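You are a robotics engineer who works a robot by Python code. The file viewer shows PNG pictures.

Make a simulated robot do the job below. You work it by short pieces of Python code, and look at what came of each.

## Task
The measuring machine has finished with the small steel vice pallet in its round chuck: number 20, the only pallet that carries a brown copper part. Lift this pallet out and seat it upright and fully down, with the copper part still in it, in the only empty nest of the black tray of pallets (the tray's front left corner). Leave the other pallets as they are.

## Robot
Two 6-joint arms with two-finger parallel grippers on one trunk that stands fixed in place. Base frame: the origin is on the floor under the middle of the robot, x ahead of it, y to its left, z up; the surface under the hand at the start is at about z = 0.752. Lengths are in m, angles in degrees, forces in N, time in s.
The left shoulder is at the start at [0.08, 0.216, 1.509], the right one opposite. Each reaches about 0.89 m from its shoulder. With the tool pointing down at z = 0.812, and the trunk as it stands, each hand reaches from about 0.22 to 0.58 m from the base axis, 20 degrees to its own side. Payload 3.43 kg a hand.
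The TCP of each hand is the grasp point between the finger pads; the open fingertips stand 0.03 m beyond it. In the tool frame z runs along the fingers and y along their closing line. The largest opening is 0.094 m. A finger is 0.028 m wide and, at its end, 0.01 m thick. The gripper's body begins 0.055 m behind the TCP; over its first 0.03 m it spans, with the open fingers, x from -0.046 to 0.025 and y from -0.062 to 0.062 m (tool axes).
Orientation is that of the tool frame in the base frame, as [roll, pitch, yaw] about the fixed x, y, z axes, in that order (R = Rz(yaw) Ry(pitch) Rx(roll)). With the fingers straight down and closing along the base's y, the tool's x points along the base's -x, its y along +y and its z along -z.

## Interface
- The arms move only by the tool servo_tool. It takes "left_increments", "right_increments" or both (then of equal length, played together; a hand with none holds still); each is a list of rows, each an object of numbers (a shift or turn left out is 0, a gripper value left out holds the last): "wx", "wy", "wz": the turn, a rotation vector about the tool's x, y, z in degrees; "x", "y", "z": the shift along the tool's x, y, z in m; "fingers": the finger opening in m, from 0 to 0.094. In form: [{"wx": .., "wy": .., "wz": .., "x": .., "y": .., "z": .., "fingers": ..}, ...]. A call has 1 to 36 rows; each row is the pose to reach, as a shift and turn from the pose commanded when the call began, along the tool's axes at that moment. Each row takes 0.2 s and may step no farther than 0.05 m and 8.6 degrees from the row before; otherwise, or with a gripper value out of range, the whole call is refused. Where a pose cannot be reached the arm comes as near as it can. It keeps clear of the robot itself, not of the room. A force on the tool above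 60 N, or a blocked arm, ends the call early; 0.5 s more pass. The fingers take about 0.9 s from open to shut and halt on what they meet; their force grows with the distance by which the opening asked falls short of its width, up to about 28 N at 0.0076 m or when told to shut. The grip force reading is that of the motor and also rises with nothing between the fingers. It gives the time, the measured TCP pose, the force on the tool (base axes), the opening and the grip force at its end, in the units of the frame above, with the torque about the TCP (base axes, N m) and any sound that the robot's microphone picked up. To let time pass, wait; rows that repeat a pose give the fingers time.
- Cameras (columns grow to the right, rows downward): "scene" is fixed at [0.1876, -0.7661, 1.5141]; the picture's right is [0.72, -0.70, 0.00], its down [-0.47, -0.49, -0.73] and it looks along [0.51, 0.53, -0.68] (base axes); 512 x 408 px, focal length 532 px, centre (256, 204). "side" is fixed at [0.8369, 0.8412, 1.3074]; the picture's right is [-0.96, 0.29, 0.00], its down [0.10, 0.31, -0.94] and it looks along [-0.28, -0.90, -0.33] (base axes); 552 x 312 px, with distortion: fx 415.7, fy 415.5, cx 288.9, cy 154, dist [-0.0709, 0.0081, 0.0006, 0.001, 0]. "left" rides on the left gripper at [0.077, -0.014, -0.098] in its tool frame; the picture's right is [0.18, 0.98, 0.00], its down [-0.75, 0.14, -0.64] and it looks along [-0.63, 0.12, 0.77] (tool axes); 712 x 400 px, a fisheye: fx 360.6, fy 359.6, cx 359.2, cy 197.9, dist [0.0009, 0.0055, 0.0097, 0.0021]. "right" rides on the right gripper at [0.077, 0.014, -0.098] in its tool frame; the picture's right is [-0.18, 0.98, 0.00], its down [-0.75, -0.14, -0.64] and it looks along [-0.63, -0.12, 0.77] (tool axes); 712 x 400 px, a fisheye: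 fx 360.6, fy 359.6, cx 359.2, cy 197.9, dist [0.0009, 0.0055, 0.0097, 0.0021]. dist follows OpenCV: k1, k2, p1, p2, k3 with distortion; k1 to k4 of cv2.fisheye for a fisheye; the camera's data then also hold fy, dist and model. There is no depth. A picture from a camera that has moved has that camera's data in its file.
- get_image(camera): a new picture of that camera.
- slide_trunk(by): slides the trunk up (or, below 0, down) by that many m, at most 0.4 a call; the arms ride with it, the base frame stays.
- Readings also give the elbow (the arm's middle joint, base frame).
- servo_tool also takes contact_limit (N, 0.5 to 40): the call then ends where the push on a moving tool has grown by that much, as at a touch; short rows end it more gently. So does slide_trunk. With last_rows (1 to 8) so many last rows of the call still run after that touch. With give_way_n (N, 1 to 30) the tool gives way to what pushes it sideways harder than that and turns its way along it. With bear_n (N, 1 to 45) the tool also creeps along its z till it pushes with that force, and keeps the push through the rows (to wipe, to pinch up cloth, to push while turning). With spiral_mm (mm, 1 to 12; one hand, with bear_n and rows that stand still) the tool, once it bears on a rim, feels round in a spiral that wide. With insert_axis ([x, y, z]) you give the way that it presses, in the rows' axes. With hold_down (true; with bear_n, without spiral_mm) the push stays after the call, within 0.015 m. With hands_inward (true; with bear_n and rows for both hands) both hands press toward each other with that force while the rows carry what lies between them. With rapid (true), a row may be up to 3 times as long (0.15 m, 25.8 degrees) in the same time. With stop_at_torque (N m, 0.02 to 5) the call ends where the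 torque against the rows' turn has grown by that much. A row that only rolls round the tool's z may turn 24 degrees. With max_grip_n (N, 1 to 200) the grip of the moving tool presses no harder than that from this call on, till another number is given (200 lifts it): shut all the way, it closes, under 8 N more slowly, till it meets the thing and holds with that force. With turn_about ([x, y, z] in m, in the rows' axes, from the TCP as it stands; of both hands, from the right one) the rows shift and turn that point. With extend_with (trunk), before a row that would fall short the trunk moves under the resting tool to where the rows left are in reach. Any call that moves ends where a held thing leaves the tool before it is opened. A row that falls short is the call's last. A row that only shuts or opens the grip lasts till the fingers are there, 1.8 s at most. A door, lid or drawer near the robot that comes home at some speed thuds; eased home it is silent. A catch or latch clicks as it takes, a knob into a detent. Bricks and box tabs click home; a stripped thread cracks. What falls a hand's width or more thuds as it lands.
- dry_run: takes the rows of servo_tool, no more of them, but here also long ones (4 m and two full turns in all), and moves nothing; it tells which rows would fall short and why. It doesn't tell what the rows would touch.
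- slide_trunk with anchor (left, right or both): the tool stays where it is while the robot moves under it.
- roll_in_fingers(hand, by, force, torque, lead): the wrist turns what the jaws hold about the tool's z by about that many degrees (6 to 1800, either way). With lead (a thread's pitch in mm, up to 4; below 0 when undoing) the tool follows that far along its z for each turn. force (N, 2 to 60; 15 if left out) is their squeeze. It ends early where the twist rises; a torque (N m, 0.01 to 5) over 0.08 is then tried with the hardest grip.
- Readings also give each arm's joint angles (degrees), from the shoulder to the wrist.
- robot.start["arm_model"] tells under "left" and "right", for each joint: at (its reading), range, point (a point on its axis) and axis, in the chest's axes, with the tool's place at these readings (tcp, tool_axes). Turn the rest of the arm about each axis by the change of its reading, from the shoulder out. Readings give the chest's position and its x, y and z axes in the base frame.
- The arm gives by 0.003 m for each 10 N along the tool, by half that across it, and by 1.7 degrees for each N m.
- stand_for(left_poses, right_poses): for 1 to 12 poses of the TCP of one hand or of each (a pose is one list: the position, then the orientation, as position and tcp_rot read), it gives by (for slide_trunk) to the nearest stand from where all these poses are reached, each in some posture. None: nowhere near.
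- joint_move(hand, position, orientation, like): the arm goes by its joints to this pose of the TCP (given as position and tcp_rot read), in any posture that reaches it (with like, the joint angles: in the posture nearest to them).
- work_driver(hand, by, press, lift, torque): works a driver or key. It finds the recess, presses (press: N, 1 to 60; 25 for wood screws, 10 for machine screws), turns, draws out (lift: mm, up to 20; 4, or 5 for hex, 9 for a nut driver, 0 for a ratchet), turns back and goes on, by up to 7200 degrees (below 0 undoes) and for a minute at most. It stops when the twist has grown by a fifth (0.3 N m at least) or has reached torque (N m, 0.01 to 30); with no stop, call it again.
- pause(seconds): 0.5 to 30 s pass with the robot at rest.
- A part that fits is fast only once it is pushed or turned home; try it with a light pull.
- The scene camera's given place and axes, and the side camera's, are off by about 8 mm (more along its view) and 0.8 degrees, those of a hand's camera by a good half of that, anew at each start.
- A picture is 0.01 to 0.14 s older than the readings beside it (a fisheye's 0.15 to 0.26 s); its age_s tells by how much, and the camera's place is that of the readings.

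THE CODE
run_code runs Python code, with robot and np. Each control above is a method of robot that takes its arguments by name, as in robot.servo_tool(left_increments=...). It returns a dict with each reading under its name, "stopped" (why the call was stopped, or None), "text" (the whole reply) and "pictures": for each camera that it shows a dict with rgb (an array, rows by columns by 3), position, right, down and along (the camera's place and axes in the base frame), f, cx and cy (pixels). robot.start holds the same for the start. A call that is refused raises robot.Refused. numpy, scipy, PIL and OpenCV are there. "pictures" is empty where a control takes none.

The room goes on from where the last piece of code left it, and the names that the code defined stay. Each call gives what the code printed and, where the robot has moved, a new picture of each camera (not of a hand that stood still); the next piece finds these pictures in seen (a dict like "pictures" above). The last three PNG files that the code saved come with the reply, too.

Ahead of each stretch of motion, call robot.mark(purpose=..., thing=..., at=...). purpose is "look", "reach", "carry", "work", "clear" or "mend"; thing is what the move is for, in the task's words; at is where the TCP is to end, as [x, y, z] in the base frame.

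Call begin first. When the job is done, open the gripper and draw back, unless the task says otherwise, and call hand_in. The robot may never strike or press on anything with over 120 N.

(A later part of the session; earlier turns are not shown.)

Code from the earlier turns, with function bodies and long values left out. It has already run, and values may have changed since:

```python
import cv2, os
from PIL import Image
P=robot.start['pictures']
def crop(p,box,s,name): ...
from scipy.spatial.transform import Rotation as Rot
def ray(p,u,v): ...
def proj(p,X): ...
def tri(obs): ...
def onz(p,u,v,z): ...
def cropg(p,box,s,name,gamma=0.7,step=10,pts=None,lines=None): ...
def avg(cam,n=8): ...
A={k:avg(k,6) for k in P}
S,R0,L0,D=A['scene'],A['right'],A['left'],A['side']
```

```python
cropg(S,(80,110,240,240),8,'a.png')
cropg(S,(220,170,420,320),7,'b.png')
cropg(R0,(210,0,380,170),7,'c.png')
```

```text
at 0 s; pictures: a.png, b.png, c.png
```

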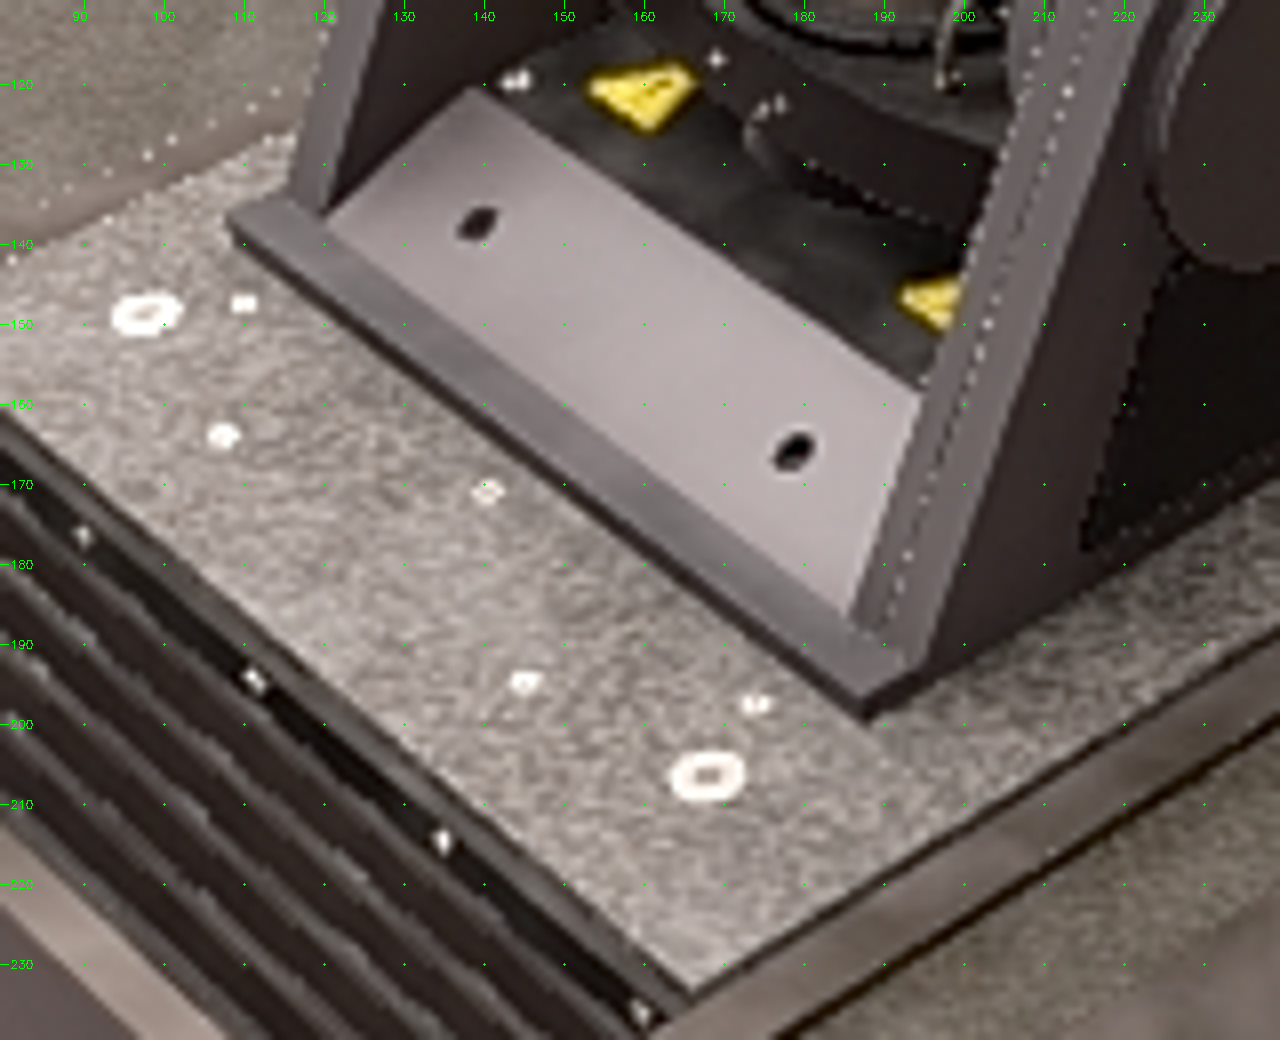

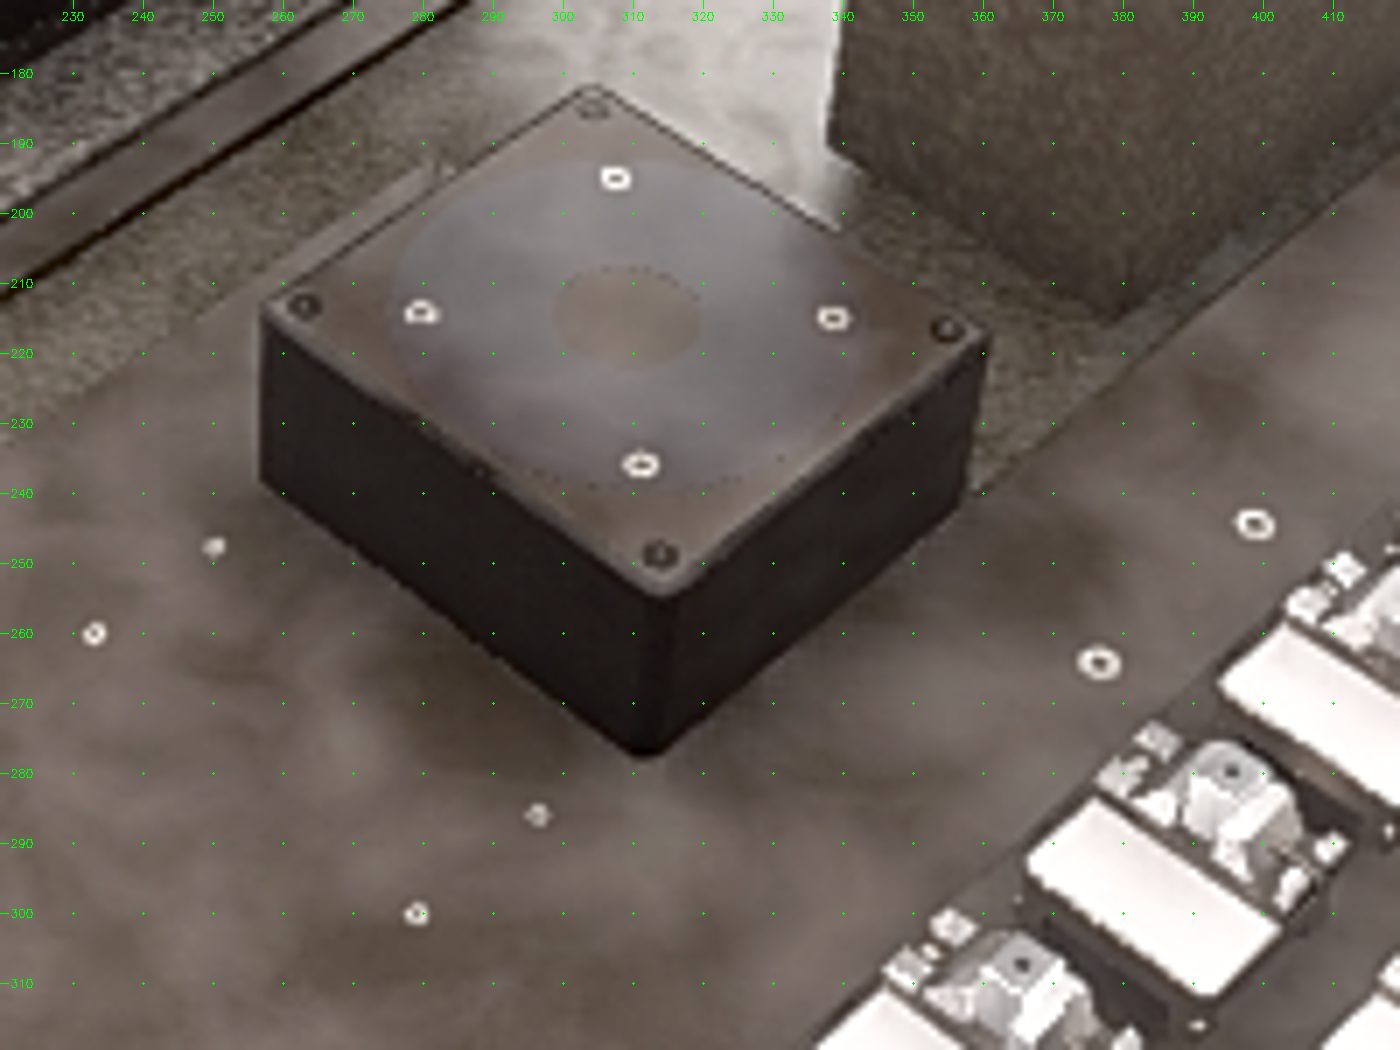

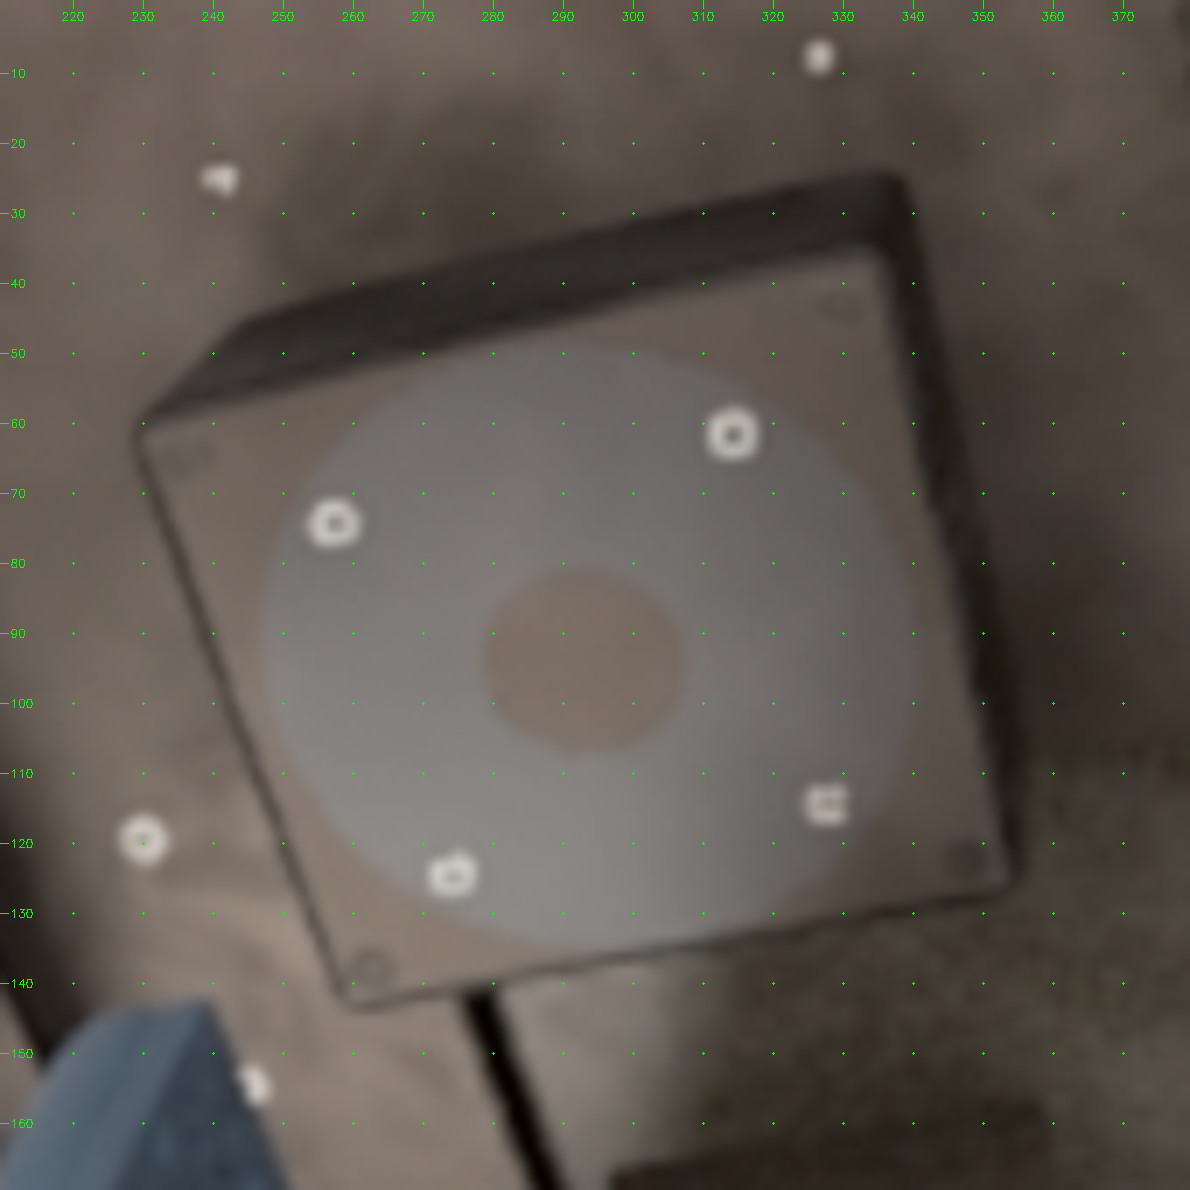

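```python
cropg(D,(180,125,320,312),7,'a.png')
cropg(L0,(0,30,210,190),6,'b.png')
cropg(R0,(490,0,712,170),6,'c.png')
```

```text
at 0 s; pictures: a.png, b.png, c.png
```

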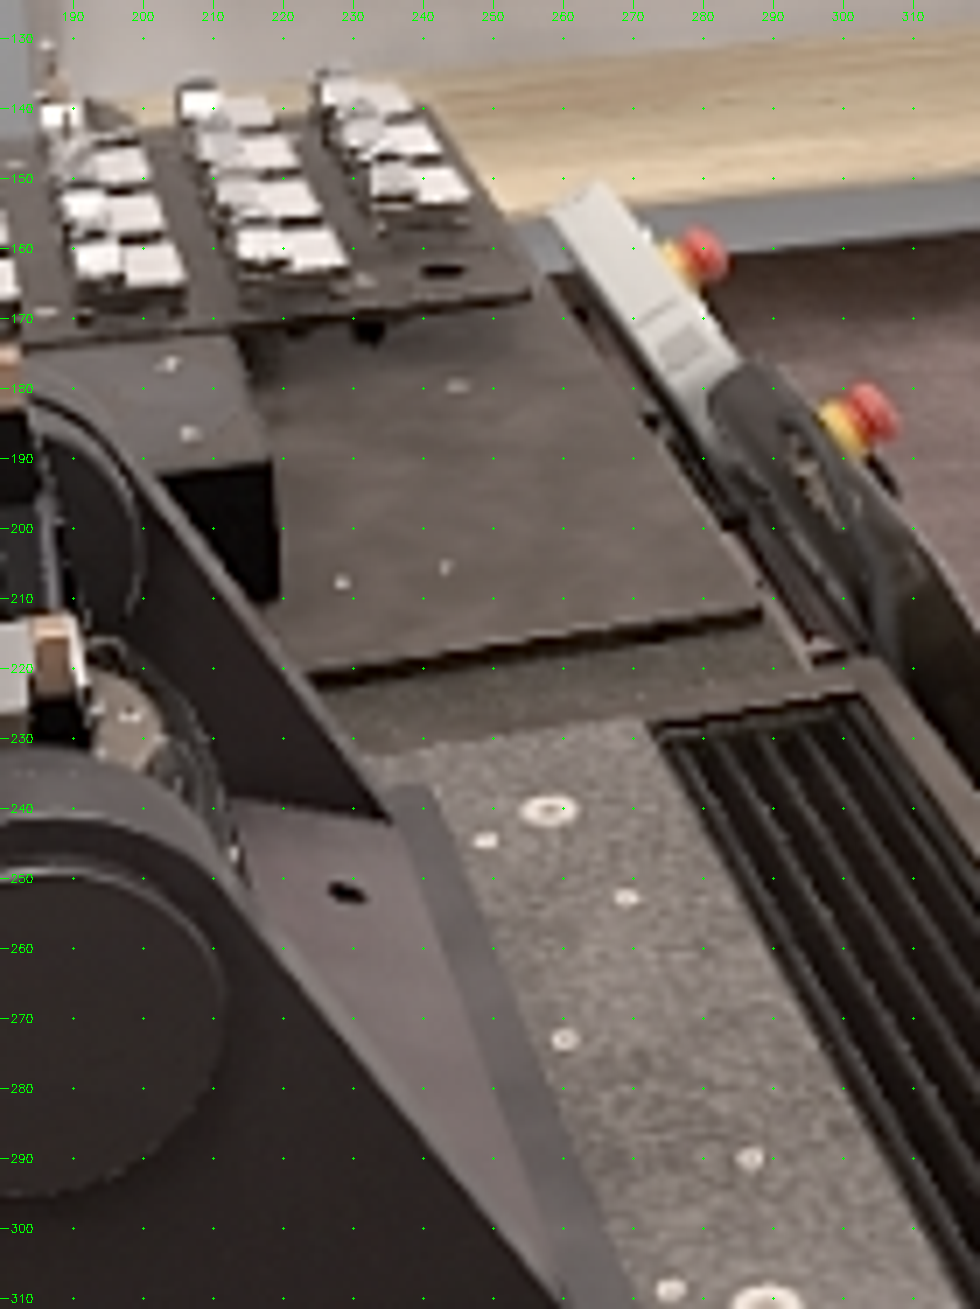

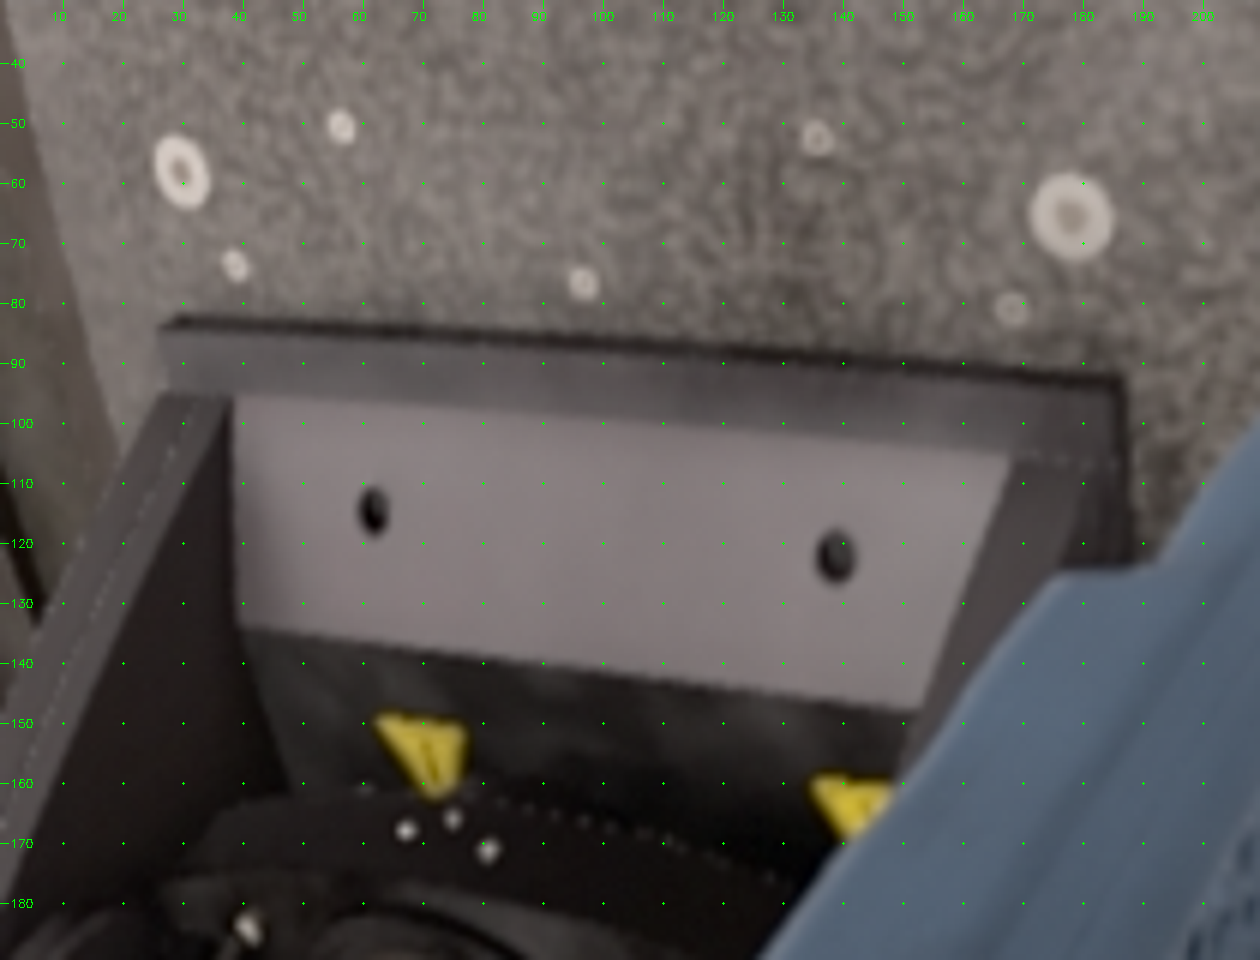

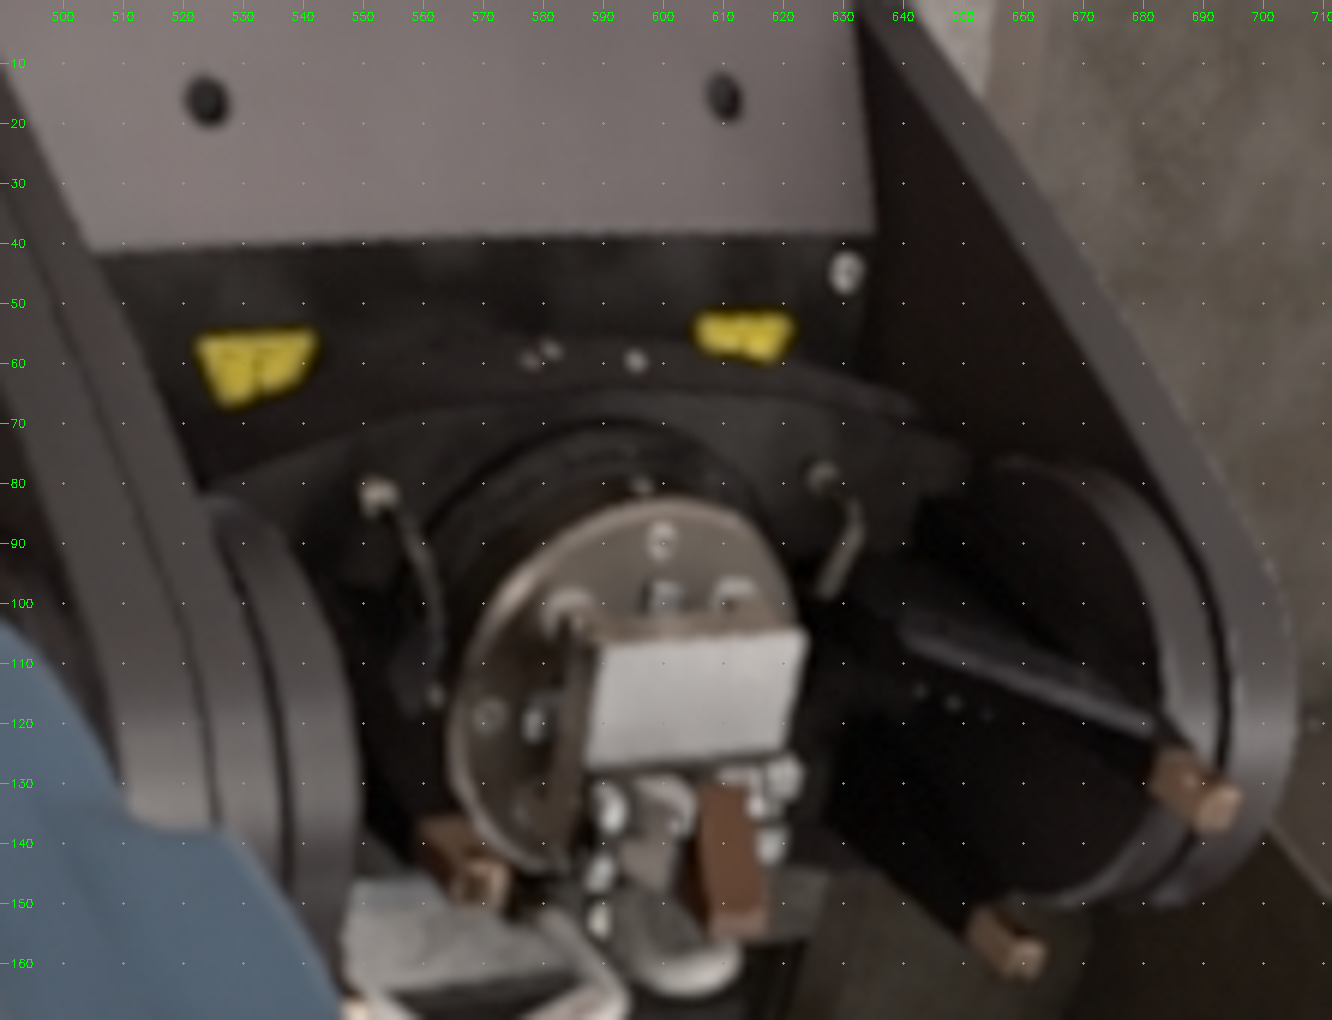

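```python
from scipy.optimize import least_squares
np.set_printoptions(suppress=True,linewidth=160,precision=4)
V={'S':('scene',S),'R0':('right',R0),'L0':('left',L0),'D':('side',D)}
OB={
'FR':dict(S=(192.3,93.2),R0=(590,107),L0=(42.8,216)),
'FL':dict(S=(176,84),R0=(624,104.5),L0=(72.7,222)),
'BL':dict(S=(186,79),R0=(620,124.5),L0=(78,237)),
'BR':dict(S=(202,88.3),R0=(587,127.7),L0=(50,231)),
'postFR':dict(S=(213,76),R0=(570,146.5),D=(180,175)),
'postFL':dict(S=(156.5,44.3),R0=(692.5,134),D=(186.5,214)),
'postBL':dict(S=(182,50),R0=(660,159),D=(153,232.5)),
'postBR':dict(S=(235.3,83),R0=(548.5,169),D=(154.5,193.7),L0=(25,252)),
'hR':dict(S=(178.8,165.8),R0=(524,16.3),L0=(61.7,114.5),D=(229,252)),
'hL':dict(S=(139.1,137.3),R0=(610.3,15.7),L0=(138.7,122)),
'wR':dict(S=(168,206.4),L0=(29.7,58),D=(258,240.3)),
'wL':dict(S=(97.8,148.6),L0=(178,65.5)),
's1':dict(S=(174,197.4),L0=(38.8,73.7),D=(249,244.5)),
's2':dict(S=(145.1,194.6),L0=(56.4,50.6),D=(269,252.7)),
's3':dict(S=(140.4,170.8),L0=(96.7,76.6),D=(260.2,273)),
's4':dict(S=(107.4,163.8),L0=(135.7,52.4),D=(286.7,290)),
's5':dict(S=(110,147.4),L0=(168,81),D=(275.3,308.7)),
'b1':dict(S=(279.7,214.1),R0=(314.2,61.5),D=(206.7,186.4)),
'b2':dict(S=(311.1,235.9),R0=(257.3,74.2),D=(203.8,176.4)),
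'b3':dict(S=(338.6,214.9),R0=(274.2,124.5)),
'b4':dict(S=(307.5,195),R0=(327.5,114.4)),
't1':dict(S=(250.1,247.6),R0=(326.6,7.6),D=(228.4,207.7)),
't2':dict(S=(296.4,285.9),R0=(241,25)),
't3':dict(S=(376.5,264.2),R0=(230,119.4)),
't4':dict(S=(233,260),D=(243.2,205.6)),
't5':dict(S=(292.5,338.8),D=(245,179.7)),
'ring':dict(S=(341.1,343.3),R0=(138.2,26.4),D=(231.7,164.6)),
'hole':dict(S=(324.6,359.4),D=(243,163.2)),
'p1':dict(S=(365.5,307.2),R0=(137,68)),
'p2':dict(S=(409,338.8),R0=(99.3,84.6)),
'p3':dict(S=(376.5,372.9),R0=(78,37.3)),
'p4':dict(S=(395.5,279.6),R0=(158.3,116)),
'nutL':dict(S=(164,98),R0=(626.6,78.7),L0=(101.5,196)),
'nutR':dict(S=(198,119.7),R0=(552.5,82),L0=(41,184)),
'scr':dict(S=(144,119.5),R0=(630.5,44.8)),
'aFL':dict(S=(334.5,320.7),R0=(149.5,31)),'aFR':dict(S=(361,342.5),R0=(120.7,44.3)),'aBR':dict(S=(373.6,330.8),R0=(128.3,61.5)),'aBL':dict(S=(345.8,311),R0=(157,49.5)),
'cFL':dict(S=(341.8,387.7),R0=(89.3,1)),'cBL':dict(S=(354.5,375),R0=(97,18.5)),'cBR':dict(S=(384.8,399.7),R0=(73,32)),
}
def corr(p,c):
    q=dict(p); M=np.stack([p['right'],p['down'],p['along']],1)
    U,_,Vt=np.linalg.svd(M); M=U@Vt
    q['position']=np.array(p['position'])+M@c[:3]
    M2=M@Rot.from_rotvec(c[3:]).as_matrix()
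    q['right'],q['down'],q['along']=M2.T
    return q
cams=['scene','side','right','left']
sig={'scene':[.005,.005,.008]+[np.radians(.5)]*3,'side':[.005,.005,.008]+[np.radians(.5)]*3,'right':[.003,.003,.004]+[np.radians(.3)]*3,'left':[.003,.003,.004]+[np.radians(.3)]*3}
PL=[['wR','wL','s1','s2','s3','s4','s5'],['b1','b2','b3','b4'],['t1','t2','t3','t4','t5'],['ring','hole'],['p1','p2','p3','p4']]
def BA(verbose=True,extra=None):
    global C,X,VC
    names=list(OB); vs=[v for v in V if V[v][0] in('right','left')]
    X0=np.array([tri([(V[v][1],*uv) for v,uv in OB[n].items()])[0] for n in names])
    def unpack(x):
        C={c:x[6*i:6*i+6] for i,c in enumerate(cams)}
        E={v:x[24+6*i:30+6*i] for i,v in enumerate(vs)}
        X=dict(zip(names,x[24+6*len(vs):].reshape(-1,3)))
        VC={v:corr(V[v][1],C[V[v][0]]+E.get(v,0)) for v in V}
        return C,E,X,VC
    def f(x):
        C,E,X,VC=unpack(x); r=[C[c]/sig[c] for c in cams]+[E[v]/([.0004]*3+[.001]*3) for v in vs]
        for v in V:
            ns=[n for n in names if v in OB[n]]
            if ns: r.append(((proj(VC[v],np.array([X[n] for n in ns]))-np.array([OB[n][v] for n in ns]))/.4).ravel())
        for g in PL:
            z=np.array([X[n][2] for n in g]); r.append((z-z.mean())/.0005)
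        if extra: r.append(extra(X,VC))
        return np.concatenate(r)
    s=least_squares(f,np.r_[np.zeros(24+6*len(vs)),X0.ravel()],x_scale=.001,loss='soft_l1',f_scale=2.5)
    C,E,X,VC=unpack(s.x)
    for c in cams: print(c,(C[c][:3]*1000).round(1),np.degrees(C[c][3:]).round(2))
    if verbose:
        for n in names:
            if verbose is True or n in verbose: print(n,X[n].round(4),{v:tuple(float(a) for a in (proj(VC[v],X[n])[0]-uv).round(1)) for v,uv in OB[n].items()})
BA()
```

```text
scene [ 4.6 -2.   6.9] [-0.09  0.5   0.16]
side [0.  1.  1.1] [-0.19  0.34  0.03]
right [-1.6 -1.9 -2.5] [ 0.04 -0.02 -0.01]
left [1.2 1.1 0.2] [ 0.05  0.16 -0.09]
FR [0.8008 0.0433 0.9087] {'S': (-0.2, -0.2), 'R0': (-0.1, 0.1), 'L0': (0.0, -0.1)}
FL [0.8017 0.0995 0.9068] {'S': (0.3, 0.1), 'R0': (0.1, -0.2), 'L0': (0.0, 0.1)}
BL [0.8298 0.0983 0.9085] {'S': (0.5, 0.1), 'R0': (0.1, -0.4), 'L0': (0.0, 0.3)}
BR [0.8296 0.0438 0.9093] {'S': (0.2, -0.4), 'R0': (-0.0, -0.1), 'L0': (0.0, -0.2)}
postFR [ 0.8126 -0.0156  0.9687] {'S': (-0.1, -0.0), 'R0': (-0.0, 0.1), 'D': (0.1, 0.1)}
postFL [0.8137 0.1746 0.9702] {'S': (0.1, -0.1), 'R0': (0.0, -0.2), 'D': (-0.1, -0.0)}
postBL [0.8735 0.1647 0.938 ] {'S': (-0.0, 0.4), 'R0': (0.1, 0.1), 'D': (-0.1, -0.1)}
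postBR [ 0.8698 -0.0176  0.9311] {'S': (-0.6, -0.2), 'R0': (-0.3, 0.3), 'D': (0.2, 0.1), 'L0': (0.1, -0.1)}
hR [0.7197 0.0078 0.7738] {'S': (-0.1, 0.3), 'R0': (0.1, 0.2), 'L0': (-0.1, 0.1), 'D': (0.2, 0.1)}
hL [0.7199 0.1573 0.7738] {'S': (-0.1, 0.2), 'R0': (0.1, 0.1), 'L0': (-0.0, 0.0)}
wR [ 0.6353 -0.0593  0.7517] {'S': (-0.0, 0.1), 'L0': (0.0, 0.1), 'D': (0.1, 0.0)}
wL [0.6399 0.2166 0.7516] {'S': (-0.1, -0.1), 'L0': (-0.0, 0.0)}
s1 [ 0.6618 -0.0459  0.7517] {'S': (0.0, 0.0), 'L0': (-0.0, 0.0), 'D': (0.0, 0.1)}
s2 [0.6234 0.0044 0.7517] {'S': (0.1, -0.0), 'L0': (-0.0, -0.0), 'D': (0.1, 0.1)}
s3 [0.6633 0.0775 0.7517] {'S': (0.1, 0.0), 'L0': (0.1, -0.1), 'D': (0.0, -0.0)}
s4 [0.6244 0.1516 0.7516] {'S': (-0.0, -0.1), 'L0': (-0.1, 0.0), 'D': (0.1, -0.0)}
s5 [0.6633 0.2003 0.7517] {'S': (0.0, -0.1), 'L0': (0.1, -0.1), 'D': (-0.1, -0.1)}
b1 [ 0.7332 -0.2853  0.819 ] {'S': (0.1, 0.2), 'R0': (0.1, -0.0), 'D': (-0.1, -0.2)}
b2 [ 0.7328 -0.3632  0.819 ] {'S': (-0.1, -0.0), 'R0': (-0.1, 0.0), 'D': (-0.1, -0.0)}
b3 [ 0.8109 -0.3635  0.819 ] {'S': (-0.0, -0.0), 'R0': (-0.0, 0.0)}
b4 [ 0.8111 -0.286   0.819 ] {'S': (0.1, 0.1), 'R0': (0.0, -0.0)}
t1 [ 0.6774 -0.2627  0.752 ] {'S': (0.1, -0.1), 'R0': (-0.0, -0.2), 'D': (-0.3, 0.0)}
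t2 [ 0.672  -0.3881  0.7519] {'S': (0.0, -0.0), 'R0': (-0.0, -0.0)}
t3 [ 0.8167 -0.4586  0.752 ] {'S': (-0.1, 0.2), 'R0': (0.0, 0.2)}
t4 [ 0.632  -0.2631  0.752 ] {'S': (0.0, 0.0), 'D': (0.0, 0.1)}
t5 [ 0.5858 -0.4578  0.7519] {'S': (0.0, -0.0), 'D': (0.1, -0.1)}
ring [ 0.6175 -0.53    0.7847] {'S': (0.1, -0.1), 'R0': (0.0, -0.1), 'D': (0.1, -0.1)}
hole [ 0.577  -0.5302  0.7848] {'S': (0.0, 0.0), 'D': (0.0, 0.1)}
p1 [ 0.6705 -0.5297  0.8273] {'S': (-0.1, 0.1), 'R0': (0.1, 0.1)}
p2 [ 0.6711 -0.6095  0.8272] {'S': (0.1, -0.1), 'R0': (-0.0, -0.1)}
p3 [ 0.5911 -0.6088  0.8271] {'S': (0.1, -0.2), 'R0': (-0.1, -0.2)}
p4 [ 0.7503 -0.5307  0.8273] {'S': (-0.1, 0.2), 'R0': (0.1, 0.1)}
nutL [0.7854 0.1308 0.8649] {'S': (-0.1, -0.1), 'R0': (-0.2, -0.1), 'L0': (0.0, 0.1)}
nutR [0.7852 0.0107 0.8634] {'S': (-0.2, 0.1), 'R0': (0.0, 0.2), 'L0': (-0.0, -0.2)}
scr [0.7632 0.1948 0.7861] {'S': (0.0, 0.0), 'R0': (0.0, -0.0)}
aFL [ 0.6304 -0.5026  0.8035] {'S': (-0.4, 0.2), 'R0': (-0.1, 0.4)}
aFR [ 0.6298 -0.5571  0.8043] {'S': (0.6, -0.3), 'R0': (0.1, -0.7)}
aBR [ 0.6597 -0.5575  0.804 ] {'S': (-0.1, 0.0), 'R0': (-0.0, 0.1)}
aBL [ 0.6596 -0.5031  0.8018] {'S': (-0.1, 0.0), 'R0': (-0.0, 0.1)}
cFL [ 0.55   -0.5825  0.8033] {'S': (-0.1, 0.0), 'R0': (-0.0, 0.1)}
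cBL [ 0.5793 -0.5826  0.802 ] {'S': (-0.2, 0.1), 'R0': (-0.0, 0.2)}
cBR [ 0.5792 -0.6362  0.8033] {'S': (0.1, -0.1), 'R0': (0.0, -0.2)}
at 0 s; pictures: none, as the robot has not moved
```

```python
Sc,Rc,Lc,Dc=VC['S'],VC['R0'],VC['L0'],VC['D']
cropg(Sc,(90,260,300,408),6,'a.png',gamma=.6)
cropg(Dc,(230,130,360,270),8,'b.png',gamma=.6)
cropg(Rc,(570,270,712,400),8,'c.png',gamma=.5)
print(tri([(Dc,203,98),(Rc,696,341)]),tri([(Dc,118,93),(Rc,626,363)]))
print('estop',tri([(Dc,304,184),(Sc,172,377)]))
for uv in [(250,25),(232,63),(145,65),(250,0)]:
    o,d=ray(Dc,*uv)
    print(uv,[ (o+d*(y-o[1])/d[1]).round(3) for y in (0.3,.2,.1,0)])
```

```text
(array([ 0.7719, -0.0254,  1.17  ]), [array([-10.9, -18.3]), array([ -3.9, -69.5])]) (array([ 0.9186, -0.0086,  1.1612]), [array([-1.6, -3.2]), array([-0.6, -6.9])])
estop (array([ 0.4023, -0.3713,  0.748 ]), [array([-0., -0.]), array([-0.1,  0. ])])
(250, 25) [array([0.719, 0.3  , 1.287]), array([0.697, 0.2  , 1.284]), array([0.676, 0.1  , 1.28 ]), array([0.654, 0.   , 1.277])]
(232, 63) [array([0.744, 0.3  , 1.24 ]), array([0.727, 0.2  , 1.228]), array([0.71 , 0.1  , 1.216]), array([0.693, 0.   , 1.204])]
(145, 65) [array([0.852, 0.3  , 1.242]), array([0.855, 0.2  , 1.231]), array([0.858, 0.1  , 1.219]), array([0.86 , 0.   , 1.207])]
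(250, 0) [array([0.718, 0.3  , 1.318]), array([0.696, 0.2  , 1.32 ]), array([0.674, 0.1  , 1.322]), array([0.653, 0.   , 1.324])]
at 0 s; pictures: a.png, b.png, c.png
```

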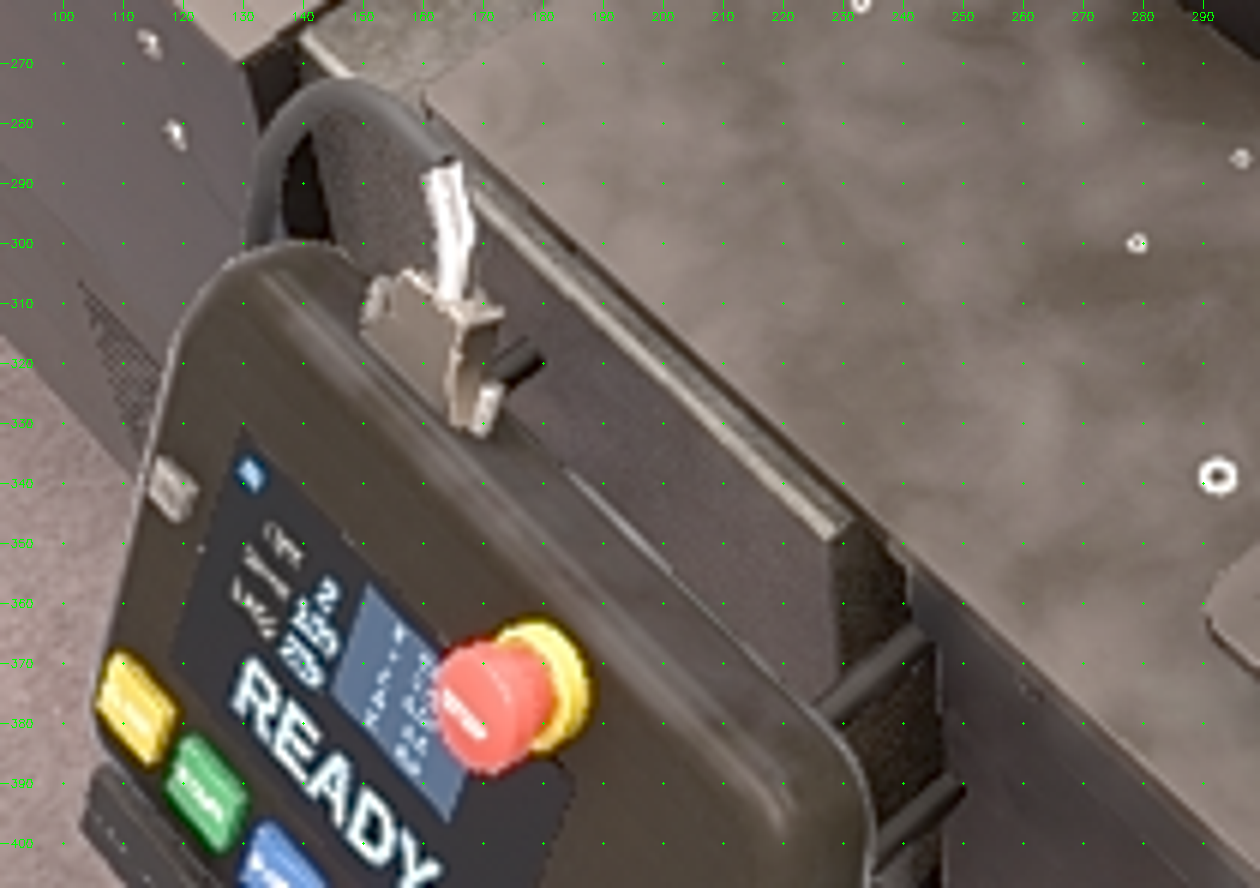

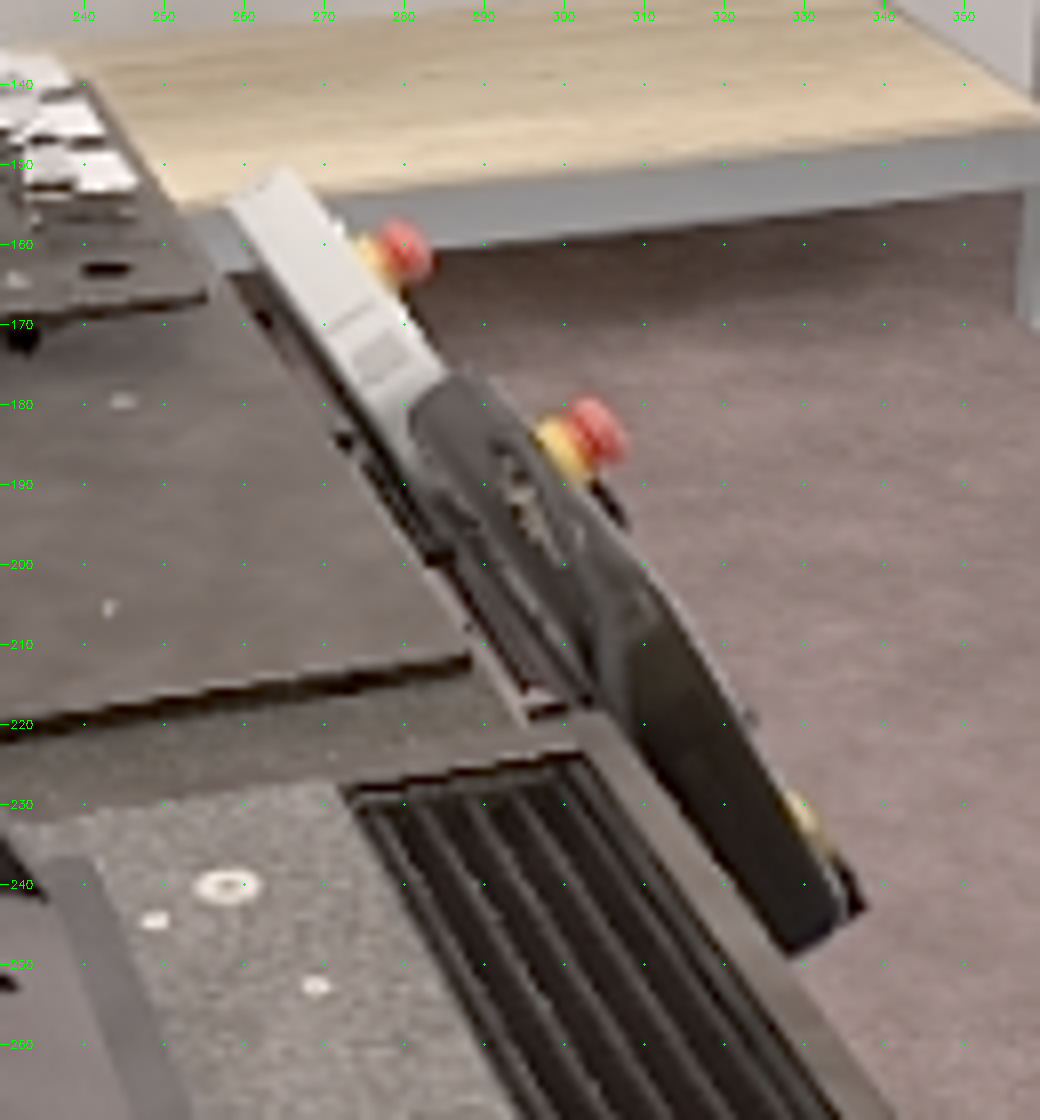

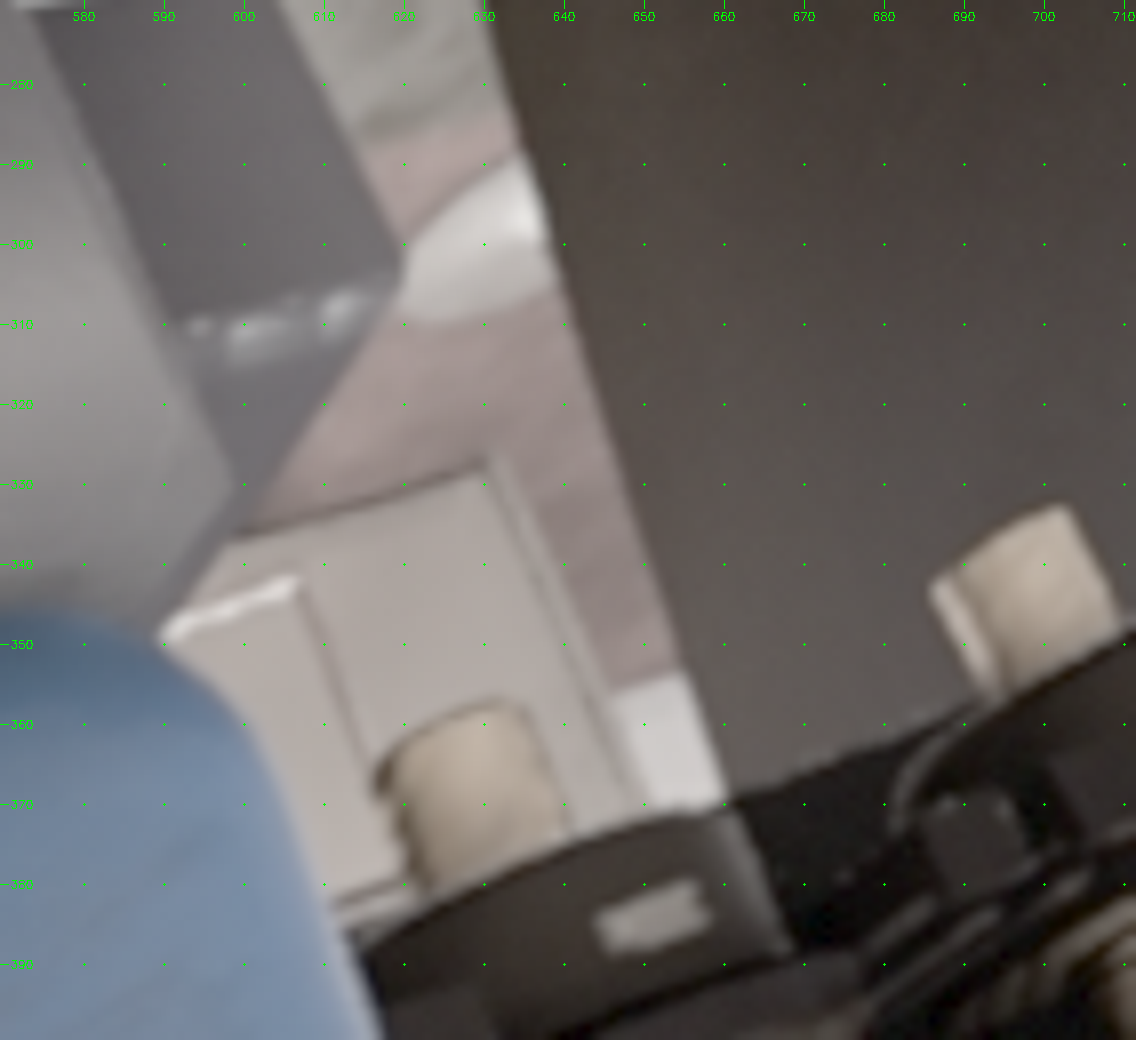

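```python
for uv in [(266,150),(258,155),(280,157),(286,176),(290,176),(292,185),(303,179)]:
    o,d=ray(Dc,*uv)
    print(uv,[ (o+d*(x-o[0])/d[0]).round(3) for x in (0.40,.44,.46,.48)])
print('prism',tri([(Sc,185,95.5),(Rc,600,98.5),(Lc,62.5,209)]))
print('screw',tri([(Sc,181,99.5),(Rc,600,90),(Lc,62.5,202)]))
print('cu',tri([(Sc,201.5,67),(Rc,612.5,153.5),(Dc,164,206.5)]))
def Rtool(th,yaw=0):
    t=np.radians(th)
    return Rot.from_euler('z',yaw,degrees=True).as_matrix()@np.array([[-np.cos(t),0,-np.sin(t)],[0,1,0],[np.sin(t),0,-np.cos(t)]]).T
eul=lambda R:list(Rot.from_matrix(R).as_euler('xyz',degrees=True))
for th in (40,45,50,55):
    e=eul(Rtool(th))
    print(th,robot.stand_for(right_poses=[[.808,.071,.922]+e,[.808,.071,.99]+e,[.557,-.53,.817]+e,[.557,-.53,.9]+e,[.7,.071,.99]+e])['text'])
cropg(Lc,(0,0,712,400),2,'a.png',step=50,pts=[[.5457,.434,.752],[.6,.434,.752],[.6,.37,.752],[.6,.5,.752]])
cropg(Sc,(0,0,256,300),4,'b.png',step=50,pts=[[.5457,.434,.752],[.5457,.37,.752],[.5457,.5,.752]])
```

```text
(266, 150) [array([ 0.4  , -0.895,  0.699]), array([ 0.44 , -0.736,  0.754]), array([ 0.46 , -0.656,  0.782]), array([ 0.48 , -0.577,  0.81 ])]
(258, 155) [array([ 0.4  , -1.059,  0.619]), array([ 0.44 , -0.885,  0.682]), array([ 0.46 , -0.798,  0.713]), array([ 0.48 , -0.711,  0.745])]
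(280, 157) [array([ 0.4  , -0.667,  0.743]), array([ 0.44 , -0.529,  0.794]), array([ 0.46, -0.46,  0.82]), array([ 0.48 , -0.391,  0.846])]
(286, 176) [array([ 0.4  , -0.585,  0.693]), array([ 0.44 , -0.455,  0.749]), array([ 0.46 , -0.389,  0.777]), array([ 0.48 , -0.324,  0.805])]
(290, 176) [array([ 0.4  , -0.534,  0.713]), array([ 0.44 , -0.408,  0.767]), array([ 0.46 , -0.345,  0.794]), array([ 0.48 , -0.282,  0.822])]
(292, 185) [array([ 0.4  , -0.509,  0.686]), array([ 0.44 , -0.386,  0.743]), array([ 0.46 , -0.324,  0.772]), array([ 0.48 , -0.262,  0.8  ])]
(303, 179) [array([ 0.4  , -0.388,  0.759]), array([ 0.44 , -0.276,  0.809]), array([ 0.46 , -0.219,  0.834]), array([ 0.48 , -0.163,  0.859])]
prism (array([0.7997, 0.0698, 0.8907]), [array([-0.3,  0.3]), array([-0.2,  0.1]), array([-0.1,  0.7])])
screw (array([0.7896, 0.071 , 0.8858]), [array([-0.1, -0.2]), array([-0.3, -0.2]), array([0.1, 0. ])])
cu (array([0.8518, 0.0702, 0.9404]), [array([-0.2,  0.2]), array([-0.1,  0.3]), array([-0.1, -0.1])])
40 by: None
45 by: None
50 by: -0.4
55 by: -0.4
at 0 s; pictures: scene, side, a.png, b.png
```

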